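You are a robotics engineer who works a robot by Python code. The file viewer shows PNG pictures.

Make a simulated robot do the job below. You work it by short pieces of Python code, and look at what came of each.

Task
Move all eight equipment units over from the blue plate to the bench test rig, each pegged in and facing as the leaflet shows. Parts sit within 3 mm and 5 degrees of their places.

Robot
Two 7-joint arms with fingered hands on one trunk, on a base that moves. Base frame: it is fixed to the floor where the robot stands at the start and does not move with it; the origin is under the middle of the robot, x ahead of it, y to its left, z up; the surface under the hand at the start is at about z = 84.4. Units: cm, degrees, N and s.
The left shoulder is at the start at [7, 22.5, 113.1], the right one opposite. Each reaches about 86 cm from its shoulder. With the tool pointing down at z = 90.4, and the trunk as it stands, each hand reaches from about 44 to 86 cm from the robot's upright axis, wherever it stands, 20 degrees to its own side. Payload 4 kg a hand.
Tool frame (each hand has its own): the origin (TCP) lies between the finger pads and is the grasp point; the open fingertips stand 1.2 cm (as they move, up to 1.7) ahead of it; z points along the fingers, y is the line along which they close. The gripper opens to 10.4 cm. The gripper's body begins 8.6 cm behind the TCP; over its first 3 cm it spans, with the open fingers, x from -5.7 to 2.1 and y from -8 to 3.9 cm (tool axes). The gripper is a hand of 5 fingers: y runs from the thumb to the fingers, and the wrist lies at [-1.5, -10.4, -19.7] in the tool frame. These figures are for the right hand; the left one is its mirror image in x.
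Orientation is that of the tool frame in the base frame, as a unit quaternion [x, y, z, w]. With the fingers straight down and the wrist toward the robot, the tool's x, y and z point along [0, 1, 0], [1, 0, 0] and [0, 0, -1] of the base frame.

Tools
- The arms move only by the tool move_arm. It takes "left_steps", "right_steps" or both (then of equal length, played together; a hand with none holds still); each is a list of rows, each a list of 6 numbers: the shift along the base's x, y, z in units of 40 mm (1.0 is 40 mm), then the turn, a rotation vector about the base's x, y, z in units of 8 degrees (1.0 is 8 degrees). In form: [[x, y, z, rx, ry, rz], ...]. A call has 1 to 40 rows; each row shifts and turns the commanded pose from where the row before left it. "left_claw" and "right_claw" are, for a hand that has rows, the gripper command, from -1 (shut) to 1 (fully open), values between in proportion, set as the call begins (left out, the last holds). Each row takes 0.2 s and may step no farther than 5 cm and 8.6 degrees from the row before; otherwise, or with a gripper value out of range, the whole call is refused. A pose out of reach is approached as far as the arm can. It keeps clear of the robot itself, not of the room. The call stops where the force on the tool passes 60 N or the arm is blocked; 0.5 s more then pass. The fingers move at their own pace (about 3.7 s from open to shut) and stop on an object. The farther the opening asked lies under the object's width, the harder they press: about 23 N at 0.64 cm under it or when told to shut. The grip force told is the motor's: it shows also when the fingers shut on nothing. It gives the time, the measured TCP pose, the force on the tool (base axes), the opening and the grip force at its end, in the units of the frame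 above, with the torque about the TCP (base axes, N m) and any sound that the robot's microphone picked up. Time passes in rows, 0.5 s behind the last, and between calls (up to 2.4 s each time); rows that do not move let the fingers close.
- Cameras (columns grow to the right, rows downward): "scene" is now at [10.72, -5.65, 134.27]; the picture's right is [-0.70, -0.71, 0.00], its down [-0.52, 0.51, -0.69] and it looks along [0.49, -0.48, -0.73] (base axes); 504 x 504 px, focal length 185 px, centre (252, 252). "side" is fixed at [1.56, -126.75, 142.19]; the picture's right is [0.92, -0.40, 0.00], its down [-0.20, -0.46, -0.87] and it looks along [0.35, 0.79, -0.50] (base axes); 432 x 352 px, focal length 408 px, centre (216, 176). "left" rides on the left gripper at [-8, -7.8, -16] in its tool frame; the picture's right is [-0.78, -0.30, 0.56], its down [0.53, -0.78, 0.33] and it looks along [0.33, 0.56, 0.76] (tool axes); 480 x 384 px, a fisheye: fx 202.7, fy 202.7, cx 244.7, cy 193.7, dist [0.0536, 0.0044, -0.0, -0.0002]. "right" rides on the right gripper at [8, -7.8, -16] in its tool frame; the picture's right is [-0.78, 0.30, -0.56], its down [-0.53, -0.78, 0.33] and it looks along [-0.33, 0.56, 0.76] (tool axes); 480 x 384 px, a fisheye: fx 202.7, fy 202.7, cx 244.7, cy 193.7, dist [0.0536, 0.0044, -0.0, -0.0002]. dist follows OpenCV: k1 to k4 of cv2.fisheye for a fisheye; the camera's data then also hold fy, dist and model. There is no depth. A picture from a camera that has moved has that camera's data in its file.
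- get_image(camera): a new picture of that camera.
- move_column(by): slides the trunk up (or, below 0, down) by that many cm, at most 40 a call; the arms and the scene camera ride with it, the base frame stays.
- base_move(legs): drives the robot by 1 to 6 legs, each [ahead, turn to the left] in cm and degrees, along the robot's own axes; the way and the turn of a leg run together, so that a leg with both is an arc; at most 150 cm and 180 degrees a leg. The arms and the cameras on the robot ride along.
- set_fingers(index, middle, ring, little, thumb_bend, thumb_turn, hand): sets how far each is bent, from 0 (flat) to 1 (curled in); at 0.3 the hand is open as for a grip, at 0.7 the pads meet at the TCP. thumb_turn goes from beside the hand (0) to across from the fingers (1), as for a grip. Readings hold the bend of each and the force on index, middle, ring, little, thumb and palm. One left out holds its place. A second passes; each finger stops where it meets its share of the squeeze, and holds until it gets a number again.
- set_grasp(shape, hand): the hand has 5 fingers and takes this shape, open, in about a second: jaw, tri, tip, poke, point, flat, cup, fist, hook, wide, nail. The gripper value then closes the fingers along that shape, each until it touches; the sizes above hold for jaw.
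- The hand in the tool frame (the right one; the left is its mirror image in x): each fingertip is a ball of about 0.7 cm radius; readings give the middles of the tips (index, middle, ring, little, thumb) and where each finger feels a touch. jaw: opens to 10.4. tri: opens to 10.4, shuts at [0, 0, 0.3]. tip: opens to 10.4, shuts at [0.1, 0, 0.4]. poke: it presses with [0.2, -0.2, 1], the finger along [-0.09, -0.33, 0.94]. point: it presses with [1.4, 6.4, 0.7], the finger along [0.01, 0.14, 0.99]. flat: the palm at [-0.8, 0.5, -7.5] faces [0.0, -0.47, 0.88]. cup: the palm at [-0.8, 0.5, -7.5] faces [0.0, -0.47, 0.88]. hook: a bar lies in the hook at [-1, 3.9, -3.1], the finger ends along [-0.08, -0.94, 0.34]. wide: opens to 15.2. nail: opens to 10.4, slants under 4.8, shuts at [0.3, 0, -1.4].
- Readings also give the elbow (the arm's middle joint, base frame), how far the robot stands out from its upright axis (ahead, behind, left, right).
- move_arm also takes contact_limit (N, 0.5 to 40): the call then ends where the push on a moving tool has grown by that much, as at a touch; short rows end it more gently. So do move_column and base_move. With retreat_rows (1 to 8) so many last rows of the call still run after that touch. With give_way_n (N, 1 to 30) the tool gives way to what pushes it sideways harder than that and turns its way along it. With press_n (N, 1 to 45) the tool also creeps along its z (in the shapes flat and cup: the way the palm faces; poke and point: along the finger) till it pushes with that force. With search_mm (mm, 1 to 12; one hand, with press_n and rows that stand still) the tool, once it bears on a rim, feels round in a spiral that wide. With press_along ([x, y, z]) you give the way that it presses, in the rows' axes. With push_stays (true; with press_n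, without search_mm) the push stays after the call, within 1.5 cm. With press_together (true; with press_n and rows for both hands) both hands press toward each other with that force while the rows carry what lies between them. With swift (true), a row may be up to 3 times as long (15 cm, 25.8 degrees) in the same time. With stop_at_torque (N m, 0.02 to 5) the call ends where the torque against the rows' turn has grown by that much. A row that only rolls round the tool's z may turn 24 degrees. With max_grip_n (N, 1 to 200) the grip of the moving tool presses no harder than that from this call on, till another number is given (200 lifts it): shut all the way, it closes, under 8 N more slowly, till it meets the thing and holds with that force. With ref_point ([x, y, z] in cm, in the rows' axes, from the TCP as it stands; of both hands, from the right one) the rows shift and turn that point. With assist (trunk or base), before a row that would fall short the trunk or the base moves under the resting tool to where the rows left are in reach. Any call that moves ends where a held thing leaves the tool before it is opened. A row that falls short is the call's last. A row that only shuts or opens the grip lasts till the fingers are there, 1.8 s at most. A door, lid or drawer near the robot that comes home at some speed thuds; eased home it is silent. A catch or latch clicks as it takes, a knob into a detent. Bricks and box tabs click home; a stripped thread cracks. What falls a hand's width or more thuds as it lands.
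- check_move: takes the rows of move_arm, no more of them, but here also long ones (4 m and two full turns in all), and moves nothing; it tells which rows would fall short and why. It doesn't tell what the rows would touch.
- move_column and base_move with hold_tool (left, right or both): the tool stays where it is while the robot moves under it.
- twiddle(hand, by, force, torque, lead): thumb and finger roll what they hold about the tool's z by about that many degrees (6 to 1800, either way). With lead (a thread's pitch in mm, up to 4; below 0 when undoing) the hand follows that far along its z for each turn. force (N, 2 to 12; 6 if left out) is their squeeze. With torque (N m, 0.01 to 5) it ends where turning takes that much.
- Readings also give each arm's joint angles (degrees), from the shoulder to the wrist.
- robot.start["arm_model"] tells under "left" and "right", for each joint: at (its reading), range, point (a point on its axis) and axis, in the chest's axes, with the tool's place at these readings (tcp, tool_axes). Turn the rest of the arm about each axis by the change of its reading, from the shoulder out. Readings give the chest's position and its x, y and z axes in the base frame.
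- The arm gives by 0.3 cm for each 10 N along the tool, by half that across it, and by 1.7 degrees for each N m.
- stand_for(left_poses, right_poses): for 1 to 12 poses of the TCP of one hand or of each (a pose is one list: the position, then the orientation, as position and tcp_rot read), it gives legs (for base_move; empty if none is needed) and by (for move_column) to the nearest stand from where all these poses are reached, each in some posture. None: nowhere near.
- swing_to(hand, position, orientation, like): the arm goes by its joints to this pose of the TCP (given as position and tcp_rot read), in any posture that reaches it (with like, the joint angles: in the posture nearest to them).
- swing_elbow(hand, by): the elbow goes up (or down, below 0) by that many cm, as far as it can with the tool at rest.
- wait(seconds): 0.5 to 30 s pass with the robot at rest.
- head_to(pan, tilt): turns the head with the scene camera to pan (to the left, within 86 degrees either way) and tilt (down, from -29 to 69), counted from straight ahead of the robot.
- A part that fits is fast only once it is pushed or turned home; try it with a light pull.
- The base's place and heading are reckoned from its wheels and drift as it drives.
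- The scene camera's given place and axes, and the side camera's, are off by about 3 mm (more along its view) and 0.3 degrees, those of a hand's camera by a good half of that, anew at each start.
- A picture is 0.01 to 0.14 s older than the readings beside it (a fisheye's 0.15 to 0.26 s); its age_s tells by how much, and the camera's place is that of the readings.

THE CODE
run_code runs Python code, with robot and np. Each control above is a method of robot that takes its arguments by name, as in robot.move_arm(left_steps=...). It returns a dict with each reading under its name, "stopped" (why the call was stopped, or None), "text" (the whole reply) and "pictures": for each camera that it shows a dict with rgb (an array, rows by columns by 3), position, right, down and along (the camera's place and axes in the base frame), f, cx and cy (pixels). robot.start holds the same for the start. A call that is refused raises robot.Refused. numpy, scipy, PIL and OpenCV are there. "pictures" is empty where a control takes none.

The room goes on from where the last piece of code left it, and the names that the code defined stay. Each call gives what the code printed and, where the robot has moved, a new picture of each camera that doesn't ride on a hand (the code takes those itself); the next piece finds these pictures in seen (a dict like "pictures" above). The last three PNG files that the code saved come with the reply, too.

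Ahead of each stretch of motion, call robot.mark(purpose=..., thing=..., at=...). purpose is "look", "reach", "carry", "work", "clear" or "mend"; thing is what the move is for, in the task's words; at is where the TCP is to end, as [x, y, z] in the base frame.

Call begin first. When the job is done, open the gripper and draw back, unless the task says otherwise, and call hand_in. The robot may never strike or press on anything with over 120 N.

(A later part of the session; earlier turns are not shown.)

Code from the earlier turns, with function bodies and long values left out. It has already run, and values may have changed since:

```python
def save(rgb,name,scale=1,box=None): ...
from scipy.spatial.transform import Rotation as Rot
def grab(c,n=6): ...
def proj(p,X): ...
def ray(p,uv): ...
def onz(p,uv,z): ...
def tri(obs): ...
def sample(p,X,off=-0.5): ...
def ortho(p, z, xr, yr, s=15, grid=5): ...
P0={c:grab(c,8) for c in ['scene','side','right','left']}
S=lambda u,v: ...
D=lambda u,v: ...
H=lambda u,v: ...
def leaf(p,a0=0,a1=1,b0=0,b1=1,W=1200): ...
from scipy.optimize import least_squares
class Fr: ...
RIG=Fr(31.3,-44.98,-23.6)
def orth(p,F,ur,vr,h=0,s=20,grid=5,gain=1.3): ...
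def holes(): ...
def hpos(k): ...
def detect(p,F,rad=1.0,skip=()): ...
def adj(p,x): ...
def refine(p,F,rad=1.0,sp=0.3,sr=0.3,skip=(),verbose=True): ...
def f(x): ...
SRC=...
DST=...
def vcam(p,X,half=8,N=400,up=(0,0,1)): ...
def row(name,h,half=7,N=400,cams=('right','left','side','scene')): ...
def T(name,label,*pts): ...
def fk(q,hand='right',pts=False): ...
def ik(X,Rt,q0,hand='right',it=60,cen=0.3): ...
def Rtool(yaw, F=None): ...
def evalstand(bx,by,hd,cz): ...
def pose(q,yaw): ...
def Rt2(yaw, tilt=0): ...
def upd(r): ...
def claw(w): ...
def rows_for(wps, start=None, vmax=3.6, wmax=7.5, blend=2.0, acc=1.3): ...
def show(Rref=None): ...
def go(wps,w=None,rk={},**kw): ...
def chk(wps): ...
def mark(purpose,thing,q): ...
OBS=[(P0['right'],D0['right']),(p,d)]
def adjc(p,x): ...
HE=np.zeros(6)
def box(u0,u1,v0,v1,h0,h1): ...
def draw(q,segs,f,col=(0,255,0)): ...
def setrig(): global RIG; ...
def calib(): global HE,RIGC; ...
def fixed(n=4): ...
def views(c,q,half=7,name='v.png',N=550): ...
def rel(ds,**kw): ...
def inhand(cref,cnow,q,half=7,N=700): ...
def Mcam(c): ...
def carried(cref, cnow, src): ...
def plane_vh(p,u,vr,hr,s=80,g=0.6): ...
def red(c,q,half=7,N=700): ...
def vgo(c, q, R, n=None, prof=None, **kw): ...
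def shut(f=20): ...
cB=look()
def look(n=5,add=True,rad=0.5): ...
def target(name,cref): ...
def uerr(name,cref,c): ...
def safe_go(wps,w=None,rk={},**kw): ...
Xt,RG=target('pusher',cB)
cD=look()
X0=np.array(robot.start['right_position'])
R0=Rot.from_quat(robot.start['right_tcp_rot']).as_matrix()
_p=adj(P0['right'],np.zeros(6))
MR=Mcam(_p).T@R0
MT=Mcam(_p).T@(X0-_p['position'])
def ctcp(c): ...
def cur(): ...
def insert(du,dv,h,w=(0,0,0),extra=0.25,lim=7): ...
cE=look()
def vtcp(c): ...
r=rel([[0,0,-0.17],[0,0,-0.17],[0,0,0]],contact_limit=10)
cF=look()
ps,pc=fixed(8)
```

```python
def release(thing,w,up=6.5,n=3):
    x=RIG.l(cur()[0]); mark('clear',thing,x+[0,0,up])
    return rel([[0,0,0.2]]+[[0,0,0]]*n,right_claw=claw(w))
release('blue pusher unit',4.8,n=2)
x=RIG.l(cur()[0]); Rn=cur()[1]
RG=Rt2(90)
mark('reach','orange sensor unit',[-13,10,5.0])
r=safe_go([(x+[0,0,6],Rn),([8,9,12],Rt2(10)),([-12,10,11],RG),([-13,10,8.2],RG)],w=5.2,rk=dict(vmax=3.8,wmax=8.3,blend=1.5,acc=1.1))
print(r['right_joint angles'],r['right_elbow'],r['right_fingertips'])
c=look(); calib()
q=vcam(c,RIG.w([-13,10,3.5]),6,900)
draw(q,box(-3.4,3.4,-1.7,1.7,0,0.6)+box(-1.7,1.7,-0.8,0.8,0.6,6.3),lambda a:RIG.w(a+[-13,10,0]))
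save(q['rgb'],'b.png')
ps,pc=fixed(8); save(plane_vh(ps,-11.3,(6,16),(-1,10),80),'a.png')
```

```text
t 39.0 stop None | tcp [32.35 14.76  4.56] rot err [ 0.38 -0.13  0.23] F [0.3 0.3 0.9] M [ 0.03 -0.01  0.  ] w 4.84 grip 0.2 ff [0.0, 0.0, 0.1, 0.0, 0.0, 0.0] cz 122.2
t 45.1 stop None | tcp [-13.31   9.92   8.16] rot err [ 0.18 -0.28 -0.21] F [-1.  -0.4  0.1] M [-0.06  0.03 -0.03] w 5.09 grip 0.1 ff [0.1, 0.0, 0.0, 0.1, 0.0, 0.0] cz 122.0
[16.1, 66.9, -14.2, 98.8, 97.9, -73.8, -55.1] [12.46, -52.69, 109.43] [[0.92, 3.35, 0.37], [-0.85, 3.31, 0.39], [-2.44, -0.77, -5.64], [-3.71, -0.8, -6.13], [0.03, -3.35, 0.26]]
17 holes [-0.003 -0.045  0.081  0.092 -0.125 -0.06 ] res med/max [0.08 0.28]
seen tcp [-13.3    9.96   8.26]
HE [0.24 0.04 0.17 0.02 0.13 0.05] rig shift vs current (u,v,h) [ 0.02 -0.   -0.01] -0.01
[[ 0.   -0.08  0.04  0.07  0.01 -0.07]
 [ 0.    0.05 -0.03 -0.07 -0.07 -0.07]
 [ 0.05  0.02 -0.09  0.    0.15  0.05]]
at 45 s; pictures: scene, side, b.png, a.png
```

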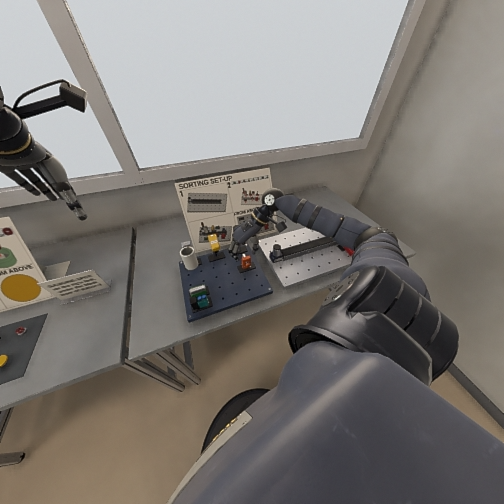

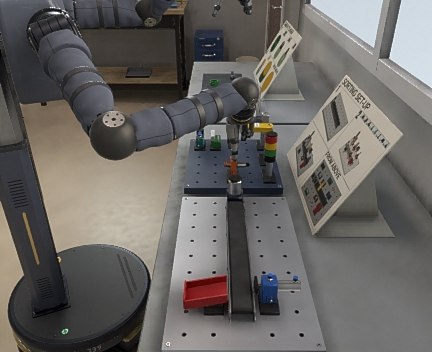

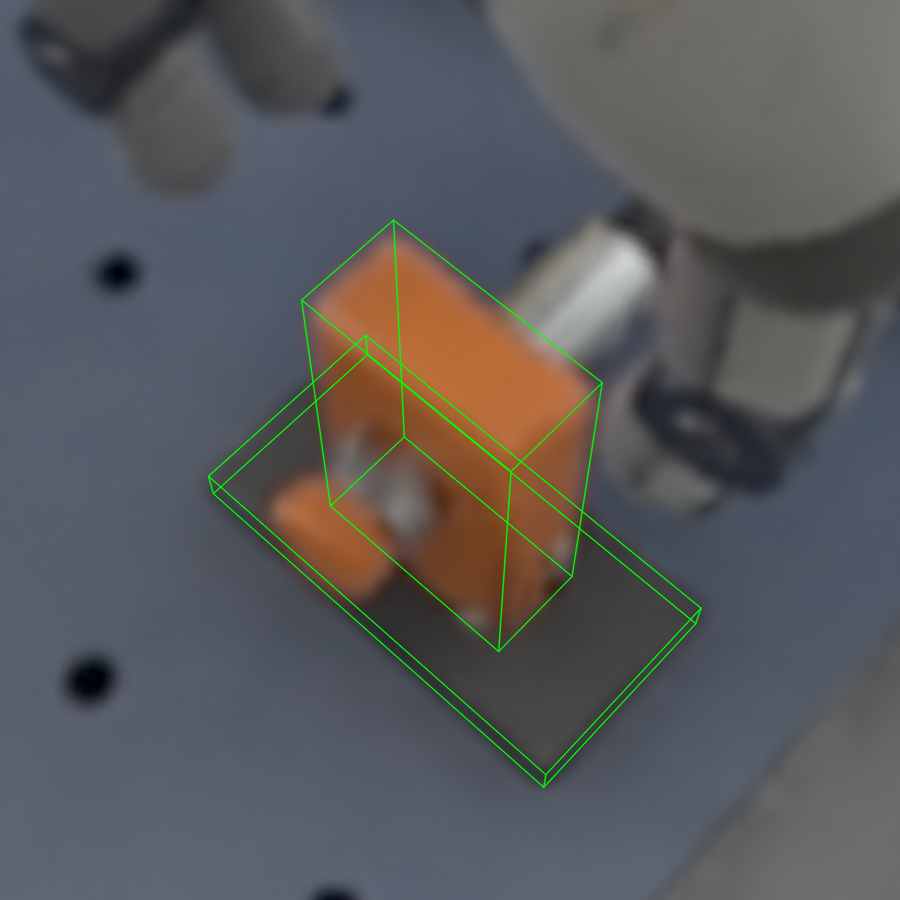

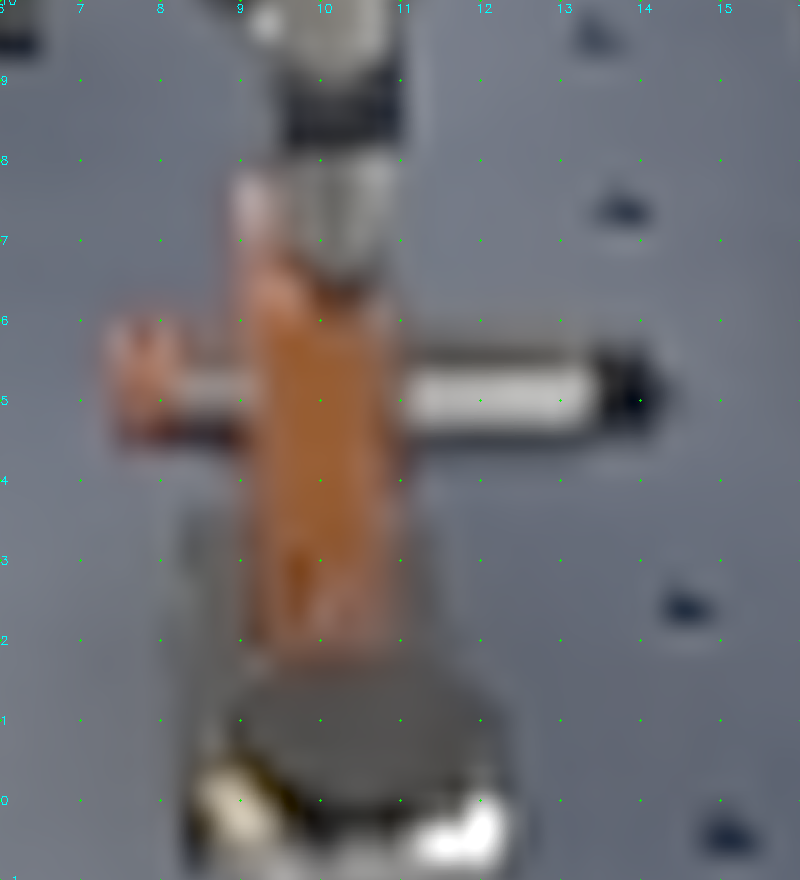

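```python
vgo(c,[-13.08,9.96,5.0],RG,right_claw=claw(4.5),prof=[0.6,1.1,1.0,0.5])
cA=look()
```

```text
t 46.2 stop None | tcp [-13.04  10.07   4.96] rot err [-0.26  0.05 -0.34] F [-0.2  0.  -0.2] M [0. 0. 0.] w 4.37 grip 0.0 ff [0.0, 0.0, 0.1, 0.0, 0.0, 0.1] cz 122.0
15 holes [-0.12   0.05   0.089 -0.035  0.059  0.052] res med/max [0.09 0.28]
seen tcp [-13.03   9.92   5.04]
at 46 s; pictures: scene, side
```

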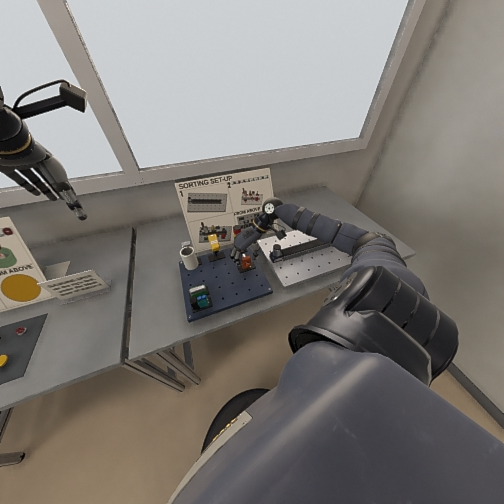

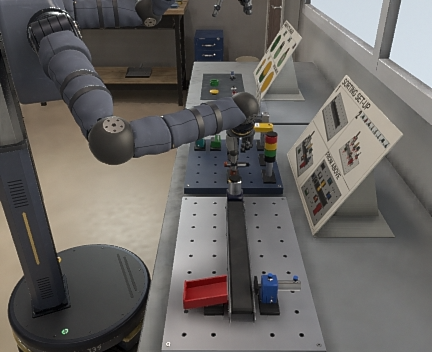

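```python
r=shut(17); print(r['right_fingertips'])
cB=look()
save(np.hstack([vcam(k,RIG.w([-13,10,3]),6,700)['rgb'] for k in (cA,cB)]),'a.png')
```

```text
t 47.7 stop None | tcp [-13.05  10.05   4.94] rot err [-0.27  0.06 -0.31] F [ 0.6 -0.8  0.3] M [-0.01  0.01  0.03] w 2.93 grip 16.7 ff [7.5, 7.5, 0.0, 0.0, 15.7, 0.0] cz 122.0
[[0.72, 1.79, 0.39], [-0.86, 1.64, 0.34], None, None, [0.03, -1.61, 0.38]]
[[0.92, 2.16, 0.45], [-0.93, 2.29, 0.28], [-2.54, -0.69, -6.07], [-3.62, -0.69, -6.64], [0.1, -2.09, 0.31]]
16 holes [-0.097  0.034 -0.    -0.075  0.037  0.045] res med/max [0.08 0.36]
seen tcp [-13.03   9.94   4.93]
at 48 s; pictures: scene, side, a.png
```

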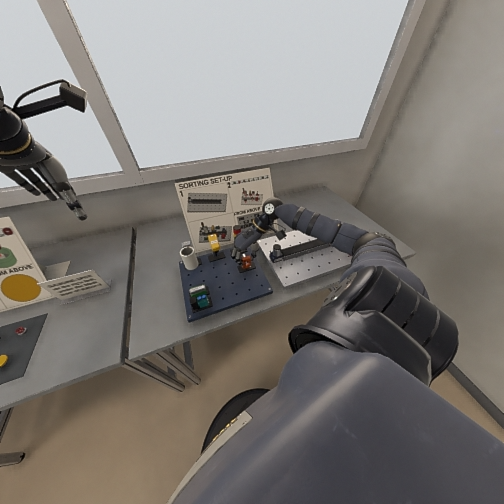

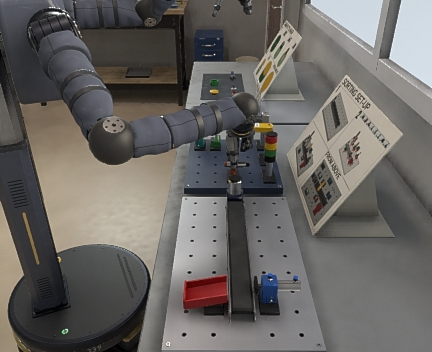

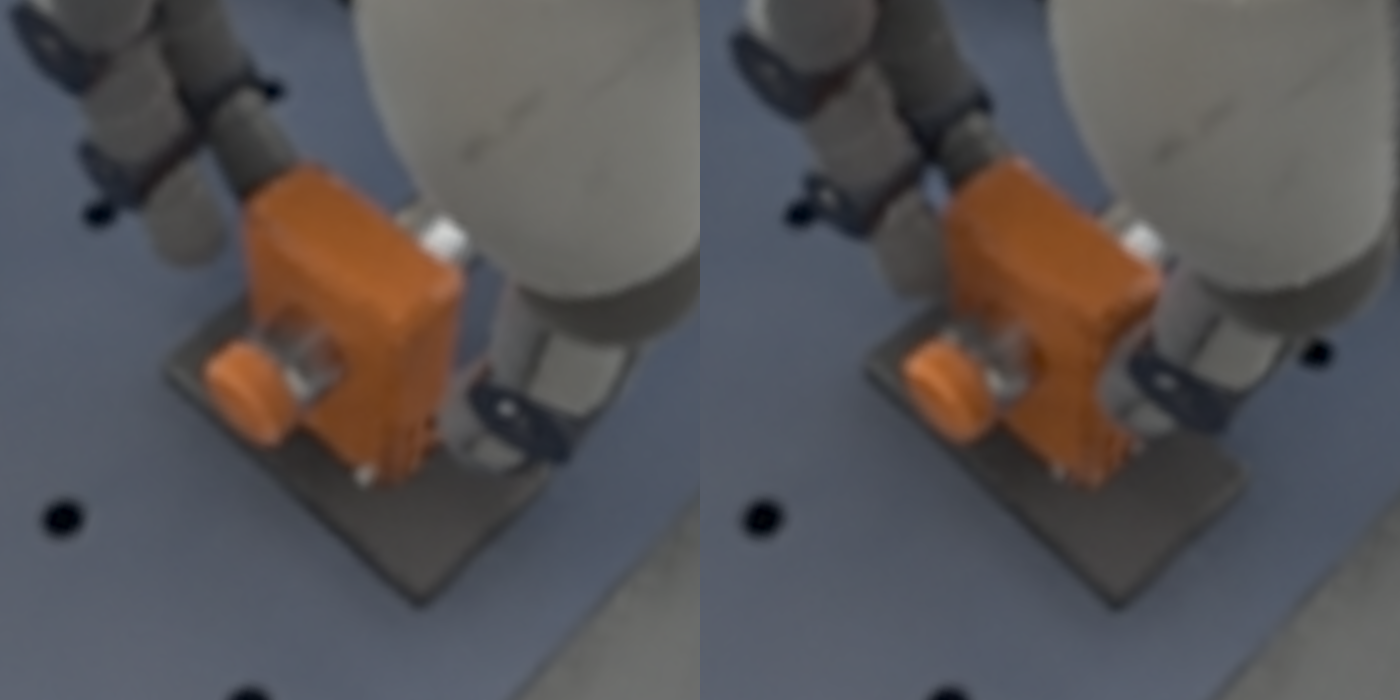

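```python
mark('carry','orange sensor unit',[22.5,5,5.0])
r=rel([[0,0,0.3],[0,0,0.6],[0,0,0.9],[0,0,1.0]]); print(r['right_touch'])
assert min(r['right_finger forces'][:2])>5 and r['right_gripper_width']>2.6
Xt,RG=target('sensor',cB); print(Xt)
r=safe_go([([-11,8,11],Rt2(80)),([2,1,12],Rt2(0)),(Xt+[-1.5,-0.6,6],Rt2(-88)),(Xt+[0,0,4.8],RG),(Xt+[0,0,2.1],RG)],rk=dict(vmax=3.0,wmax=8.3,blend=1.5,acc=0.9))
print(r['right_joint angles'],r['right_elbow'],r['right_touch'])
cD=look(); e,w=uerr('sensor',cB,cD)
save(inhand(cB,cD,[-13,10,3],6),'a.png')
ps,pc=fixed(8); save(plane_vh(ps,25,(-1,10),(-2,9),80),'b.png')
views(cD,[22.5,5,3])
```

```text
t 49.0 stop None | tcp [-13.01  10.07   7.81] rot err [-0.1   0.07 -0.35] F [ 0.1 -1.  -1.6] M [-0.01 -0.05  0.02] w 2.76 grip 16.7 ff [6.9, 11.0, 0.0, 0.1, 14.1, 0.0] cz 122.0
[[0.54, 1.63, 0.35], [-0.93, 1.89, 0.43], None, None, [0.07, -1.52, 0.2]]
[22.52875668  5.06360521  4.92773989]
t 54.8 stop None | tcp [22.79  5.1   6.85] rot err [-0.17  0.17  0.2 ] F [ 0.4 -0.2 -1.7] M [0.02 0.01 0.01] w 2.50 grip 17.2 ff [4.9, 11.5, 0.0, 0.1, 14.5, 0.0] cz 122.1
[-20.5, 49.9, 39.7, 101.8, 15.8, -109.4, 86.0] [1.19, -48.53, 102.79] [[0.52, 1.47, 0.41], [-0.9, 1.77, 0.44], None, None, [0.01, -1.45, 0.24]]
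18 holes [ 0.027 -0.022  0.218  0.2   -0.026 -0.073] res med/max [0.09 0.33]
seen tcp [22.74  5.11  7.05]
unit off [0.18 0.02 2.12] rot [-0.22  0.36  0.13]
at 55 s; pictures: scene, side, a.png, b.png, v.png
```

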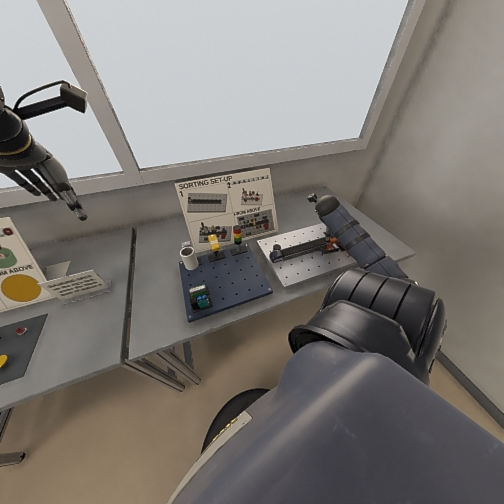

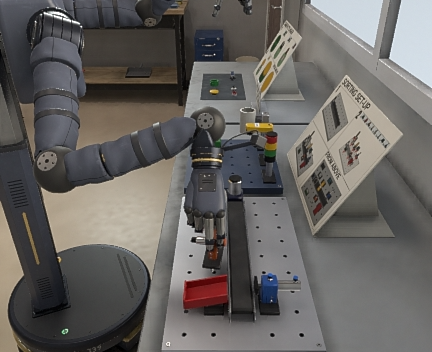

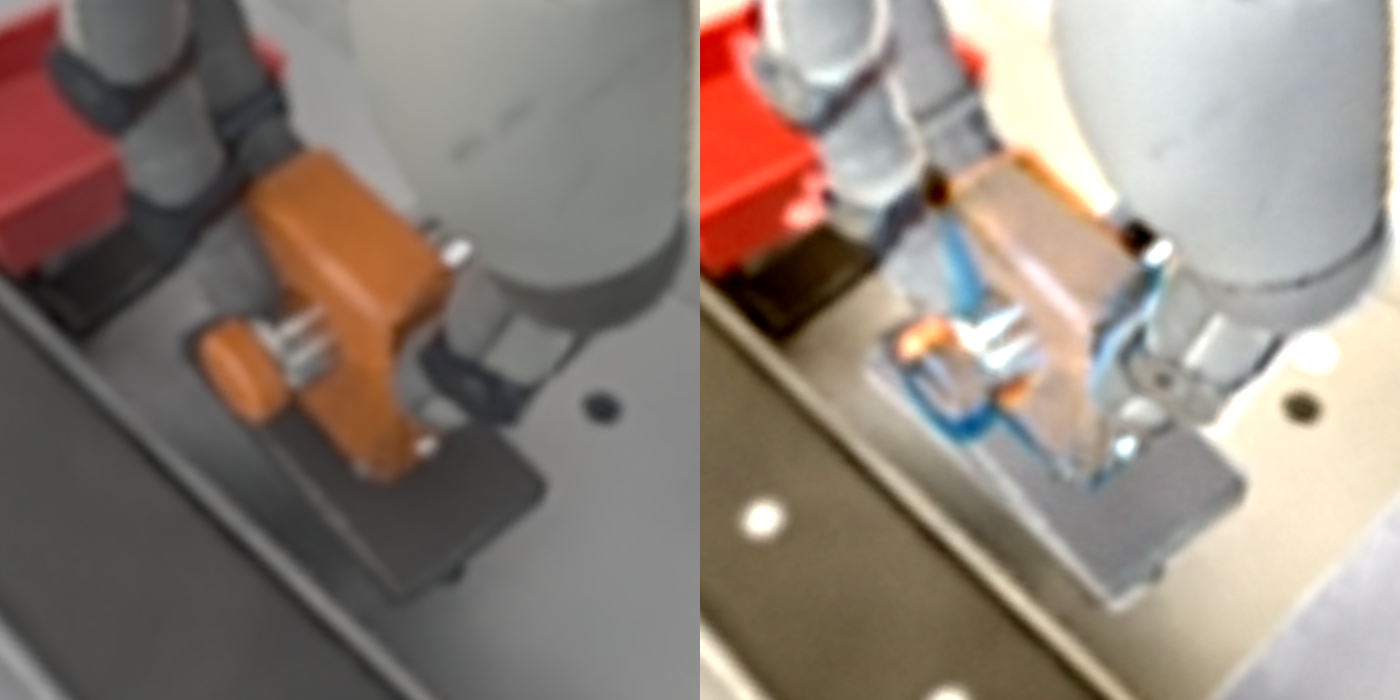

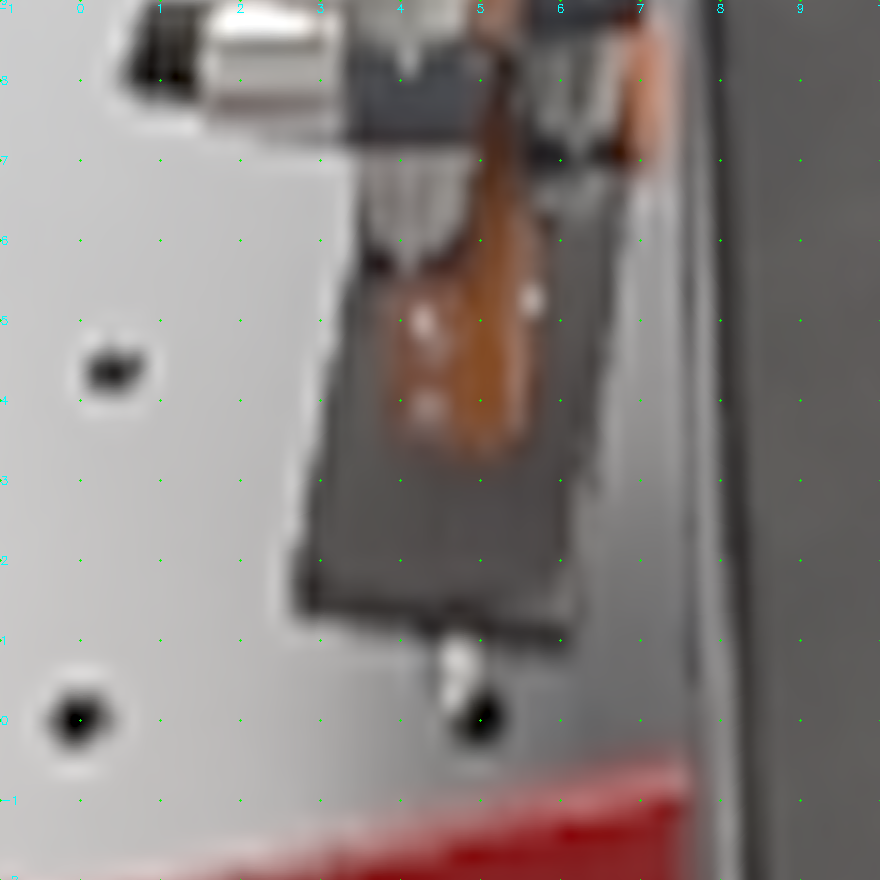

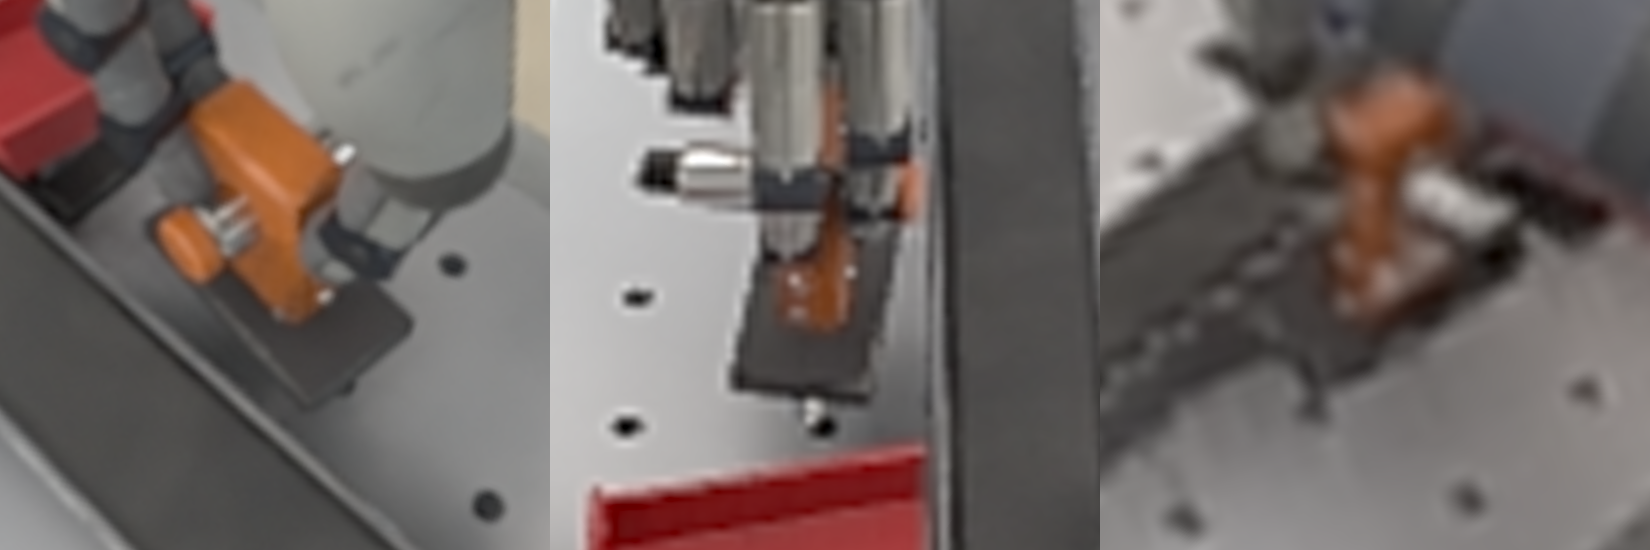

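```python
def upose(name,x):
    R=Rot.from_rotvec(np.radians(x[3:])).as_matrix()@Rot.from_euler('z',DST[name][2],degrees=True).as_matrix()
    t=np.array([*DST[name][:2],0])+x[:3]
    return lambda a: RIG.w(np.asarray(a,float)@R.T+t)
qa=vcam(cB,RIG.w([-13,10,3]),6,700)
def raw(q,c,uv): return proj(c,q['position']+50*ray(q,np.array(uv,float)))
feat=[((417,608),(398,603),0.0),((550,478),(547,487),0.3),((163,368),(183,345),0.3),((243,205),(247,187),6.1),((312,158),(317,148),6.1),((462,275),(450,277),6.1),((361,470),(362,465),1.0),((250,392),(241,371),4.3)]
P3=[RIG.l(onz(qa,np.array(a,float),RIG.o[2]+h))-[-13,10,0] for a,b,h in feat]; print(np.round(P3,2))
UV=np.array([raw(qa,cB,b) for a,b,h in feat])
sd=[((-3.4,1.7,0),(293,612)),((-3.4,-1.7,0),(574,648))]
SP=np.array([a for a,b in sd]); SU=np.array([proj(ps,RIG.w([25,-1+b[0]/80,9-b[1]/80])) for a,b in sd])
f=lambda x:np.r_[(proj(cD,upose('sensor',x)(P3))-UV).ravel(),(proj(ps,upose('sensor',x)(SP))-SU).ravel()]
s=least_squares(f,np.r_[e,0,0,-6],loss='soft_l1',f_scale=0.5); xs=s.x; print(np.round(xs,2),np.round(s.fun,1))
PEG=[(np.array([u,dv,0.]),np.array([u,dv,-1.6])) for u in(-2.5,2.5) for dv in(-0.28,0.28)]
BASE=box(-3.4,3.4,-1.7,1.7,0,0.6)+PEG
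MOD={'sensor':BASE+box(-1.6,1.6,-0.8,0.8,0.6,6.2)}
def overlay(name,x,cs,half=6,hc=2.5,N=600):
    out=[]
    for k in cs:
        q=vcam(k,upose(name,x)([0,0,hc]),half,N); draw(q,MOD[name],upose(name,x)); out.append(q['rgb'])
    return np.hstack(out)
save(overlay('sensor',xs,(cD,ps,pc),5.5),'a.png')
```

```text
[[ 3.32 -1.68  0.  ]
 [ 3.44  1.8   0.3 ]
 [-3.48 -1.68  0.3 ]
 [-1.65 -0.65  6.1 ]
 [-1.56  0.74  6.1 ]
 [ 1.6   0.72  6.1 ]
 [ 1.06 -0.79  1.  ]
 [-0.01 -2.21  4.3 ]]
[ 0.2  -0.19  2.15 -1.85  1.51 -6.88] [-0.2  0.3 -0.1  0.5  0.  -0.3 -0.3 -0.2  0.3  0.4  0.4  0.1  0.2 -0.9
 -0.6 -0.2  0.1  0.1 -0.4  0.3]
at 55 s; pictures: a.png
```

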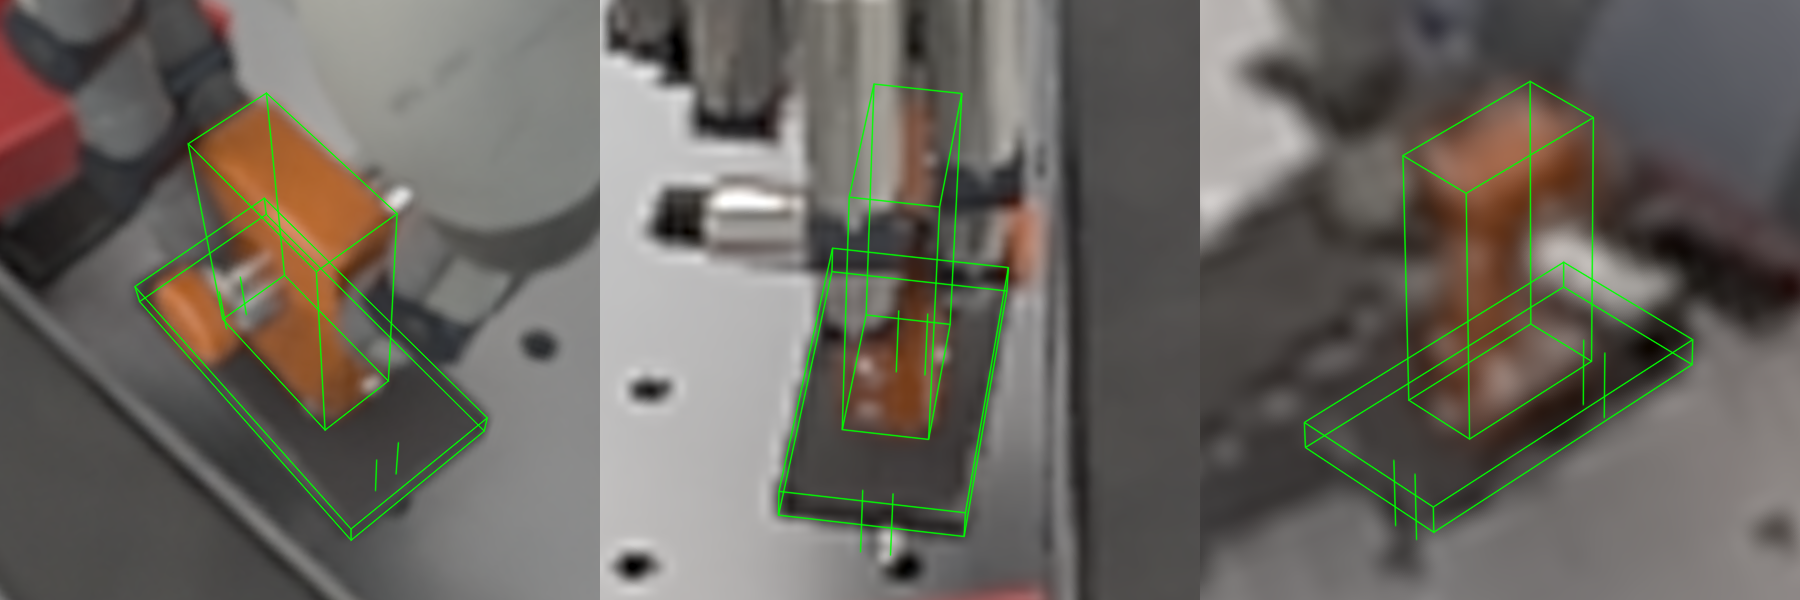

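```python
r=rel([[-0.14,0.02,0,0.92,-0.6,3.8]]*2+[[0,0,-0.05]]+[[0,0,-0.3]]*8,contact_limit=5); print(r['right_touch'])
cE=look(); e,w=uerr('sensor',cB,cE)
ps,pc=fixed(8)
save(overlay('sensor',np.r_[0,0,max(e[2],0),0,0,0],(cE,ps,pc),5.5),'a.png')
```

```text
t 57.8 stop stopped in row 11 (right hand): the force on the tool changed by as much as was asked; the commanded pose now lies on the row's line, as far along as the tool got | tcp [22.64  5.16  4.9 ] rot err [ 1.72 -1.26  7.8 ] F [-1.1  0.4  0.8] M [0.   0.02 0.01] w 2.50 grip 16.9 ff [5.2, 11.5, 0.0, 0.0, 16.1, 0.0] cz 122.2
["stopped in row 11 (right hand): the force on the tool changed by as much as was asked; the commanded pose now lies on the row's line, as far along as the tool got"]
[[0.52, 1.43, 0.39], [-0.91, 1.78, 0.28], None, None, [-0.04, -1.49, 0.22]]
15 holes [ 0.096  0.012  0.08   0.271 -0.179  0.001] res med/max [0.13 0.22]
seen tcp [22.51  5.26  4.92]
unit off [ 0.06  0.35 -0.  ] rot [ 1.79 -0.95  7.79]
at 58 s; pictures: scene, side, a.png
```

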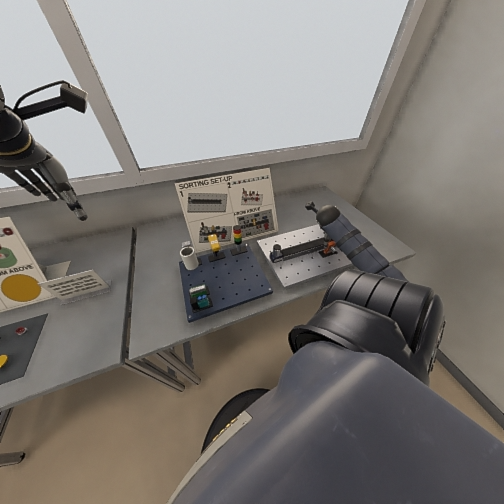

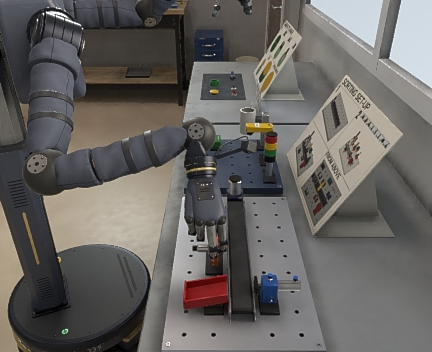

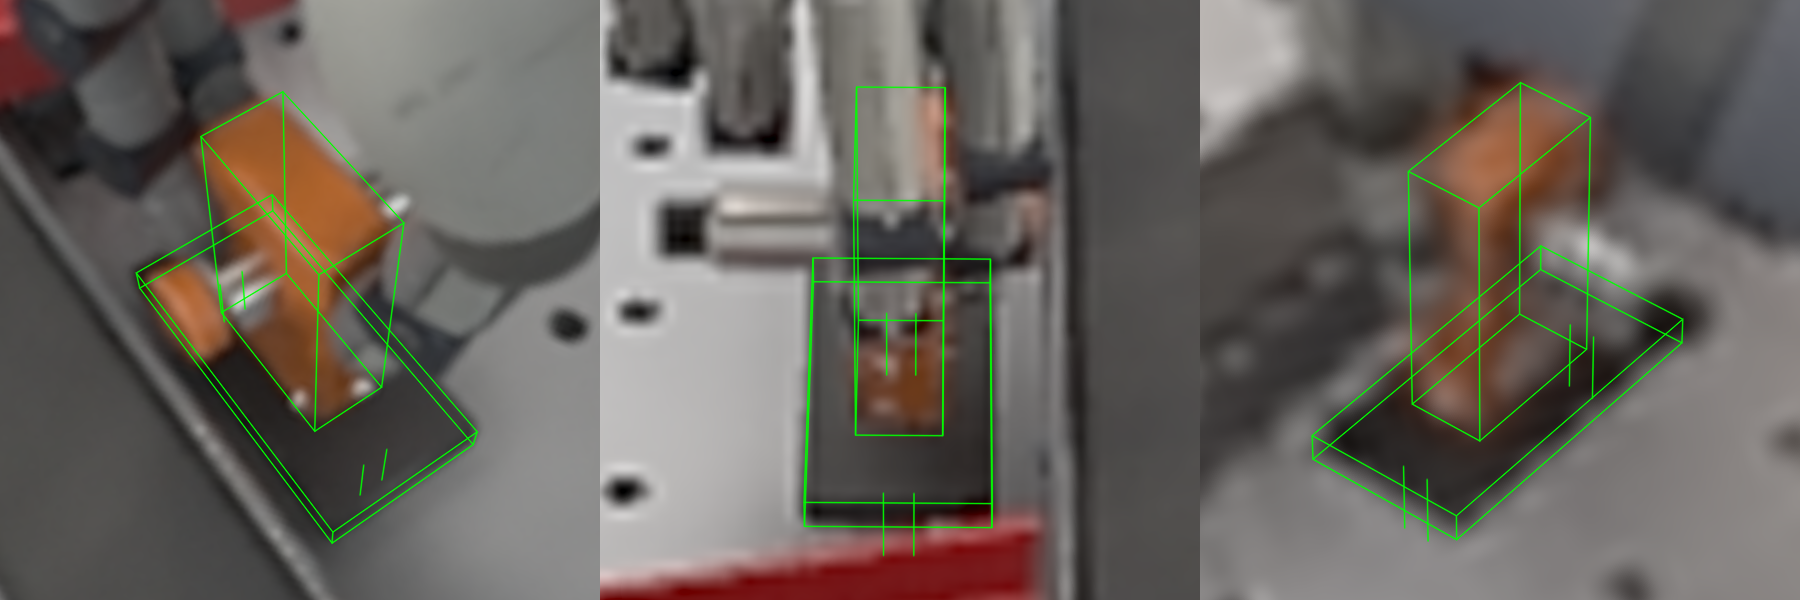

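```python
x=RIG.l(cur()[0]); mark('clear','orange sensor unit',x+[0,0,6])
rel([[0,0,0.03],[0,0,0]],right_claw=claw(4.9))
x,Rn=cur(); x=RIG.l(x)
RG=Rt2(90)
mark('reach','green terminal block unit',[-33,5,2.3])
r=safe_go([(x+[0,0,6],Rn),([0,3,12],Rt2(10)),([-31.5,5,10.5],RG),([-33,5,7],RG)],w=7.2,rk=dict(vmax=3.8,wmax=8.3,blend=1.5,acc=1.0))
print(r['right_joint angles'],r['right_elbow'],r['right_fingertips'])
c=look()
q=vcam(c,RIG.w([-33,2.5,2.5]),7,900)
MOD['term']=BASE+box(-2.7,2.7,-1.55,1.55,0.6,2.8)+box(-2.65,2.65,-1.53,-0.25,2.8,4.65)
MOD['valve']=BASE+box(-0.7,2.4,-1.2,1.2,0.6,4.1)+box(-2.9,-0.7,-1.1,1.1,0.6,5.05)
draw(q,MOD['term'],lambda a:RIG.w(a+[-33,5,0])); draw(q,MOD['valve'],lambda a:RIG.w(a+[-33,0,0]))
save(np.hstack([q['rgb'],vcam(c,RIG.w([-33,2.5,2.5]),7,900)['rgb']]),'b.png')
ps,pc=fixed(8); save(plane_vh(ps,-30.5,(-4,9),(-1,10),80),'a.png')
```

```text
t 59.5 stop None | tcp [22.55  5.03  5.04] rot err [ 1.73 -1.24  7.72] F [-0.2  0.4 -0.1] M [ 0.02 -0.   -0.04] w 4.96 grip 0.2 ff [0.1, 0.0, 0.0, 0.0, 0.1, 0.0] cz 122.2
t 65.5 stop None | tcp [-33.38   5.08   6.77] rot err [-0.21  0.26  0.27] F [ 0.4  0.9 -0.9] M [-0.02 -0.01 -0.02] w 7.21 grip 0.1 ff [0.1, 0.1, 0.0, 0.1, 0.0, 0.0] cz 122.2
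[34.7, 43.8, -35.8, 106.2, 73.4, -73.9, -27.7] [22.23, -44.55, 102.87] [[0.91, 4.3, 0.51], [-0.83, 4.3, 0.44], [-2.54, -0.68, -5.59], [-3.61, -0.8, -6.21], [-0.03, -4.46, 0.24]]
11 holes [-0.007  0.013  0.037 -0.03   0.148  0.062] res med/max [0.06 0.94]
seen tcp [-33.38   5.02   6.77]
at 66 s; pictures: scene, side, b.png, a.png
```

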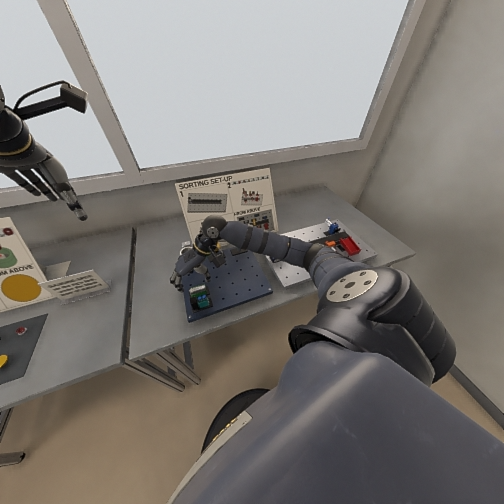

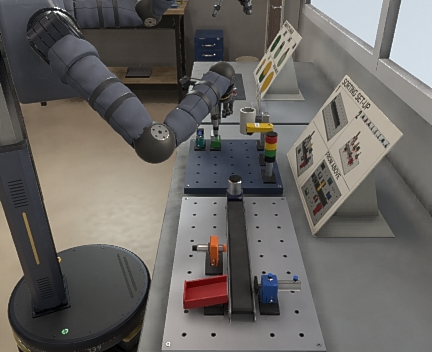

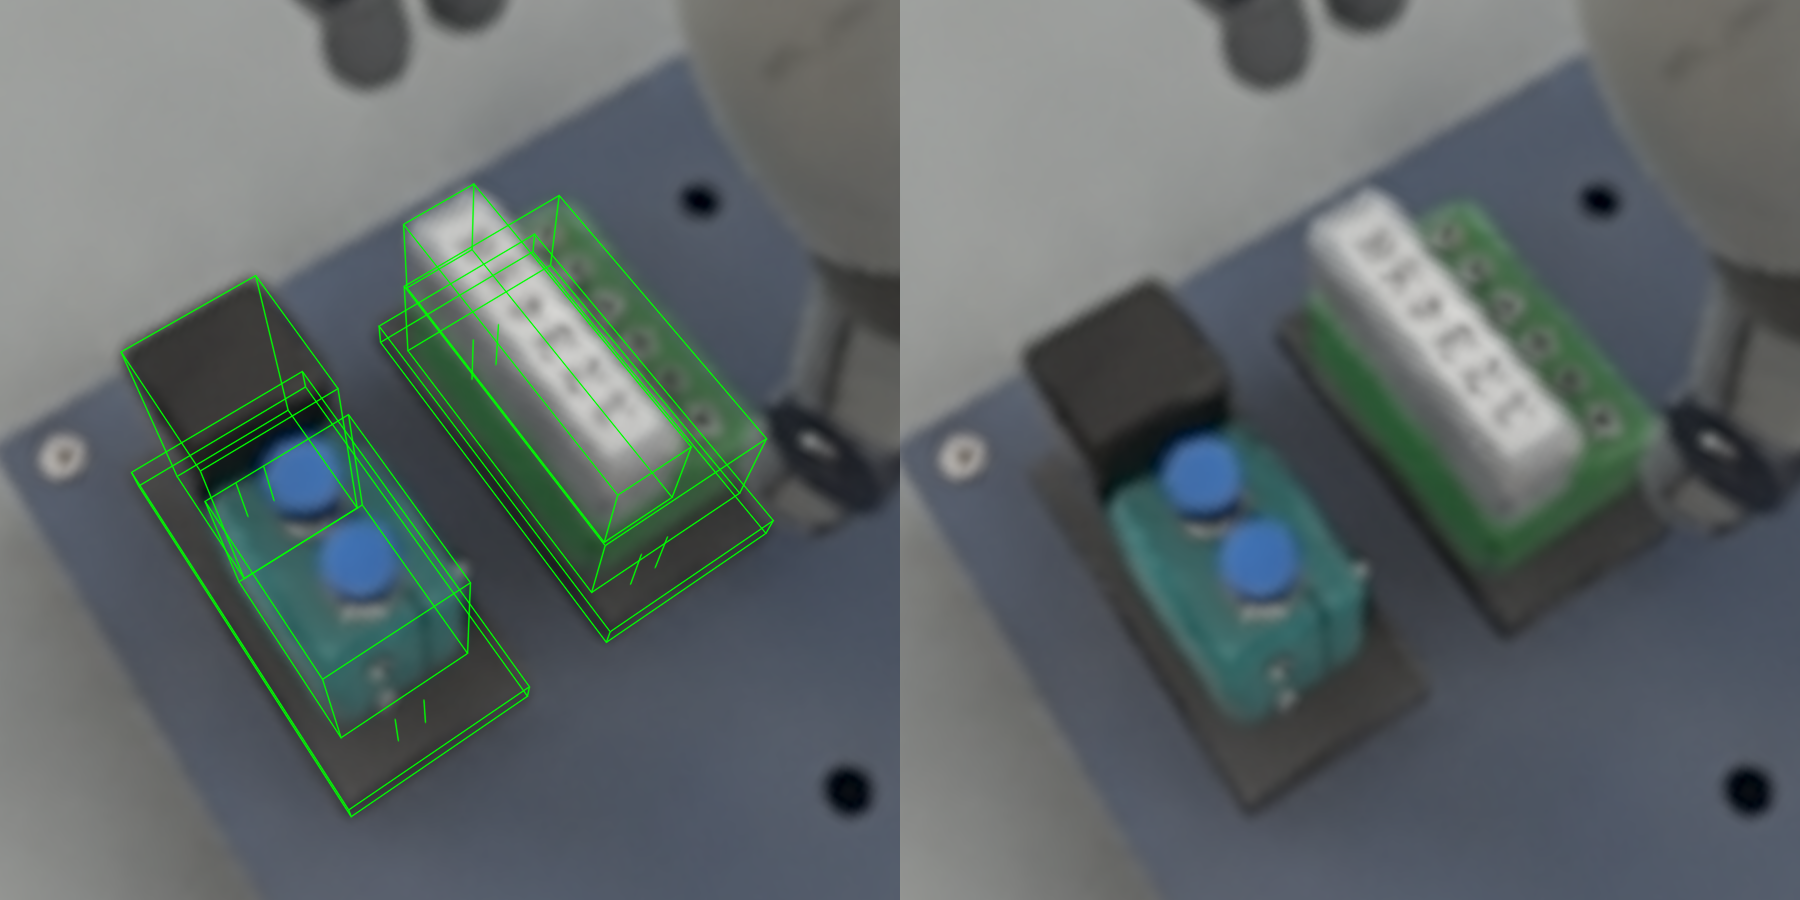

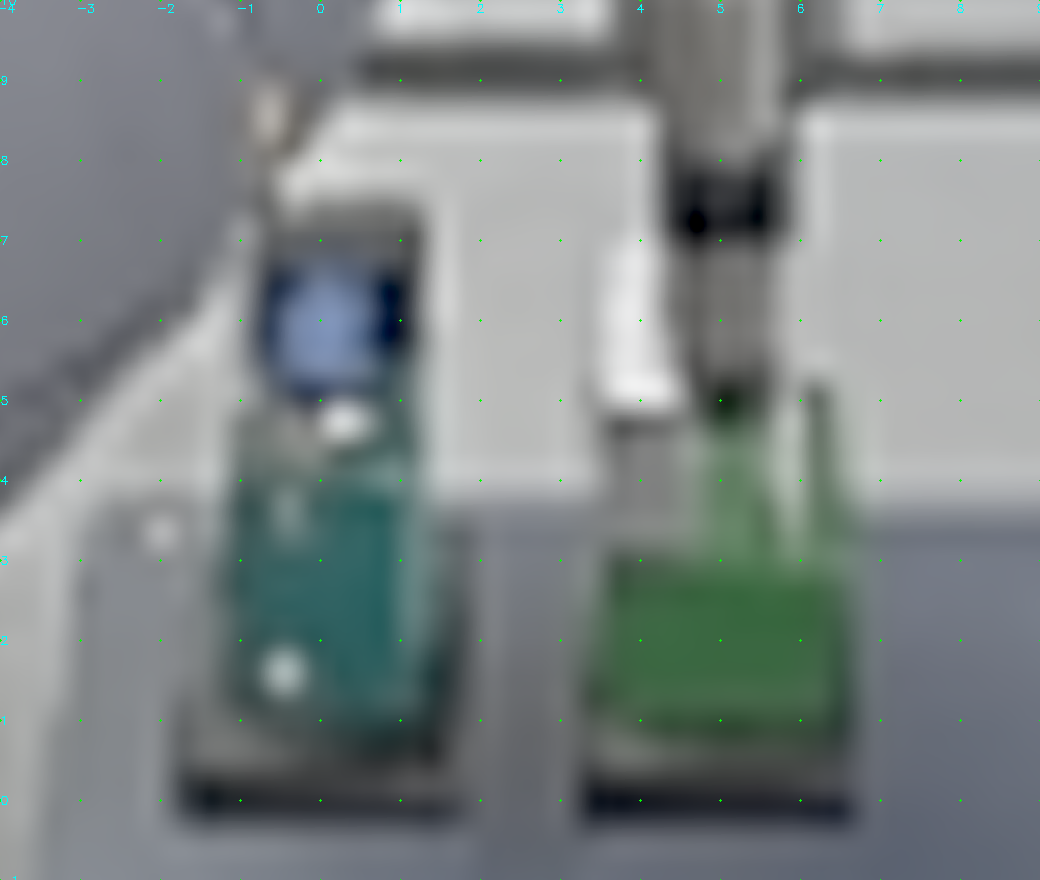

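```python
vgo(c,[-33.06,5.0,2.45],RG,right_claw=claw(6.6),prof=[0.6,1.2,1.3,0.9,0.4])
cA=look(); x=vtcp(cA)[0]; assert np.abs(x-[-33,5,2.45]).max()<0.3
r=shut(20); print(r['right_fingertips'])
cB=look()
save(np.hstack([vcam(k,RIG.w([-33,5,2]),6,700)['rgb'] for k in (cA,cB)]),'a.png')
Xt,Rt=target('term',cB); print(Xt)
chk([([-33,5,6],RG),([-30,5,10],Rt2(85)),([-10,2,10],Rt2(0)),(Xt+[0,0,5],Rt),(Xt,Rt)])
```

```text
t 67.0 stop None | tcp [-32.84   5.02   2.55] rot err [ 0.21  0.06 -0.16] F [-0.  -0.4  0.1] M [ 0.01  0.03 -0.01] w 6.57 grip 0.0 ff [0.0, 0.0, 0.1, 0.1, 0.0, 0.0] cz 122.2
9 holes [-0.021  0.045 -0.002  0.077  0.013 -0.007] res med/max [0.06 0.09]
seen tcp [-32.89   4.97   2.55]
t 68.7 stop None | tcp [-32.91   5.04   2.53] rot err [ 0.22  0.1  -0.19] F [-1.6 -0.1  0.4] M [ 0.03 -0.01 -0.01] w 4.46 grip 19.7 ff [9.6, 10.2, 0.0, 0.0, 18.3, 0.1] cz 122.2
[[0.88, 2.71, 0.4], [-0.91, 2.7, 0.41], None, None, [0.07, -2.46, 0.26]]
[[0.88, 3.04, 0.37], [-0.87, 3.14, 0.41], [-2.42, -0.68, -6.13], [-3.54, -0.85, -6.56], [0.05, -3.05, 0.38]]
9 holes [-0.011  0.036 -0.042  0.048  0.007 -0.035] res med/max [0.06 0.1 ]
seen tcp [-32.94   5.01   2.49]
[ 7.44163291 -0.01025918  2.49322117]
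every row is in reach
right fingertips at the last pose, as now bent (base frame): [[28.1, -55.3, 86.4], [26.4, -54.6, 86.4], [26.6, -50.5, 92.9], [25.6, -49.9, 93.4], [29.7, -49.3, 86.5]]
at 69 s; pictures: scene, side, a.png
```

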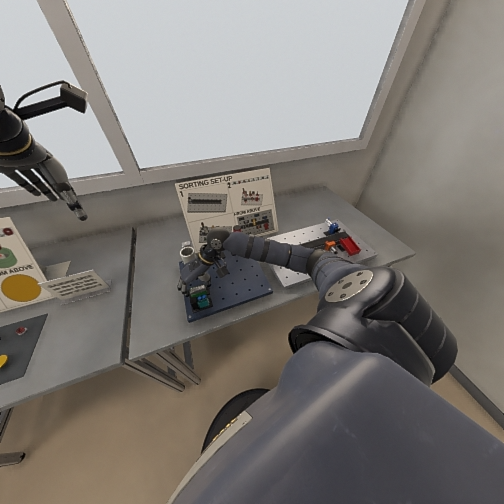

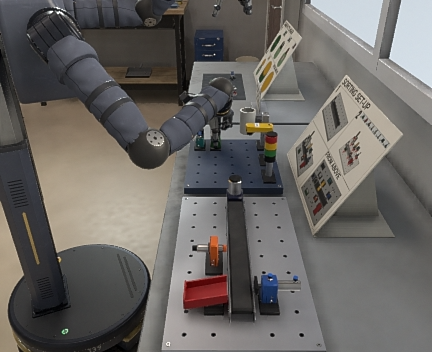

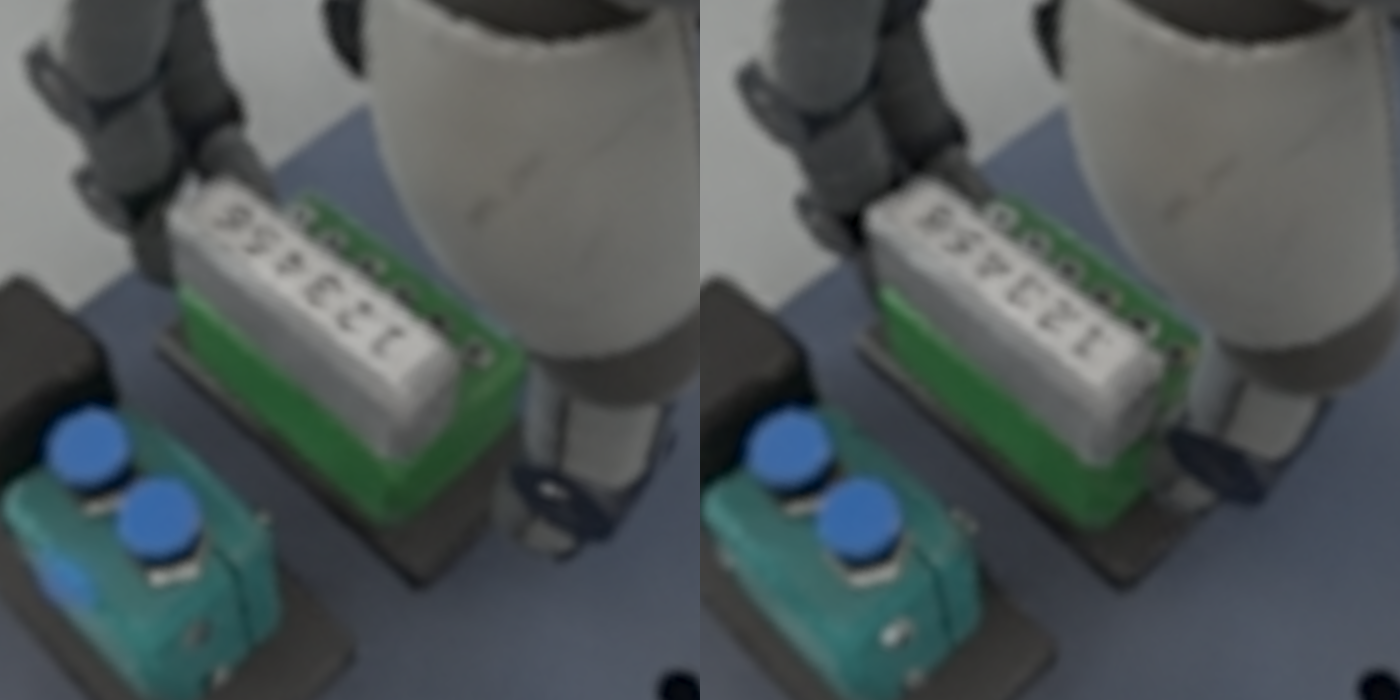

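```python
def lift(minw):
    r=rel([[0,0,0.3],[0,0,0.6],[0,0,0.9],[0,0,1.0]]); print(r['right_touch'])
    assert min(r['right_finger forces'][:2])>5 and r['right_gripper_width']>minw
mark('carry','green terminal block unit',Xt)
lift(4.0)
RG=Rt
r=safe_go([([-29,5,7.5],Rt2(88)),([-10,1.5,8.5],Rt2(0)),(Xt+[-1.2,0,5],Rt2(-87)),(Xt+[-0.2,0,4],RG),(Xt+[-0.2,0,2.3],RG)],rk=dict(vmax=3.0,wmax=8.3,blend=1.5,acc=0.9))
print(r['right_joint angles'],r['right_elbow'],r['right_touch'])
cD=look(); e,w=uerr('term',cB,cD)
save(inhand(cB,cD,[-33,5,2],6),'a.png')
ps,pc=fixed(8); save(plane_vh(ps,10,(-5,6),(-2,8),80),'b.png')
save(overlay('term',np.r_[e,w],(cD,ps,pc),5.5,1.5),'c.png')
```

```text
t 70.1 stop None | tcp [-32.83   5.01   5.42] rot err [ 0.21  0.08 -0.26] F [ 1.   0.1 -0.9] M [ 0.01 -0.04  0.01] w 4.42 grip 20.1 ff [10.0, 9.4, 0.1, 0.0, 19.4, 0.0] cz 122.2
[[0.89, 2.67, 0.43], [-0.92, 2.75, 0.41], None, None, [-0.03, -2.44, 0.24]]
t 76.0 stop None | tcp [7.34 0.13 4.8 ] rot err [-0.04 -0.04  0.12] F [ 0.6  0.1 -1.4] M [-0.01 -0.01  0.  ] w 4.36 grip 20.0 ff [9.8, 9.1, 0.0, 0.0, 19.0, 0.0] cz 122.1
[-37.9, 76.5, 18.0, 123.4, 47.0, -108.9, 141.0] [3.98, -54.51, 115.44] [[0.89, 2.74, 0.41], [-0.96, 2.67, 0.41], None, None, [-0.03, -2.46, 0.26]]
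21 holes [-0.041  0.013 -0.097  0.161 -0.026 -0.007] res med/max [0.07 0.25]
seen tcp [7.3  0.08 4.68]
unit off [-0.14  0.08  2.19] rot [-0.08  0.12  0.11]
at 76 s; pictures: scene, side, a.png, b.png, c.png
```

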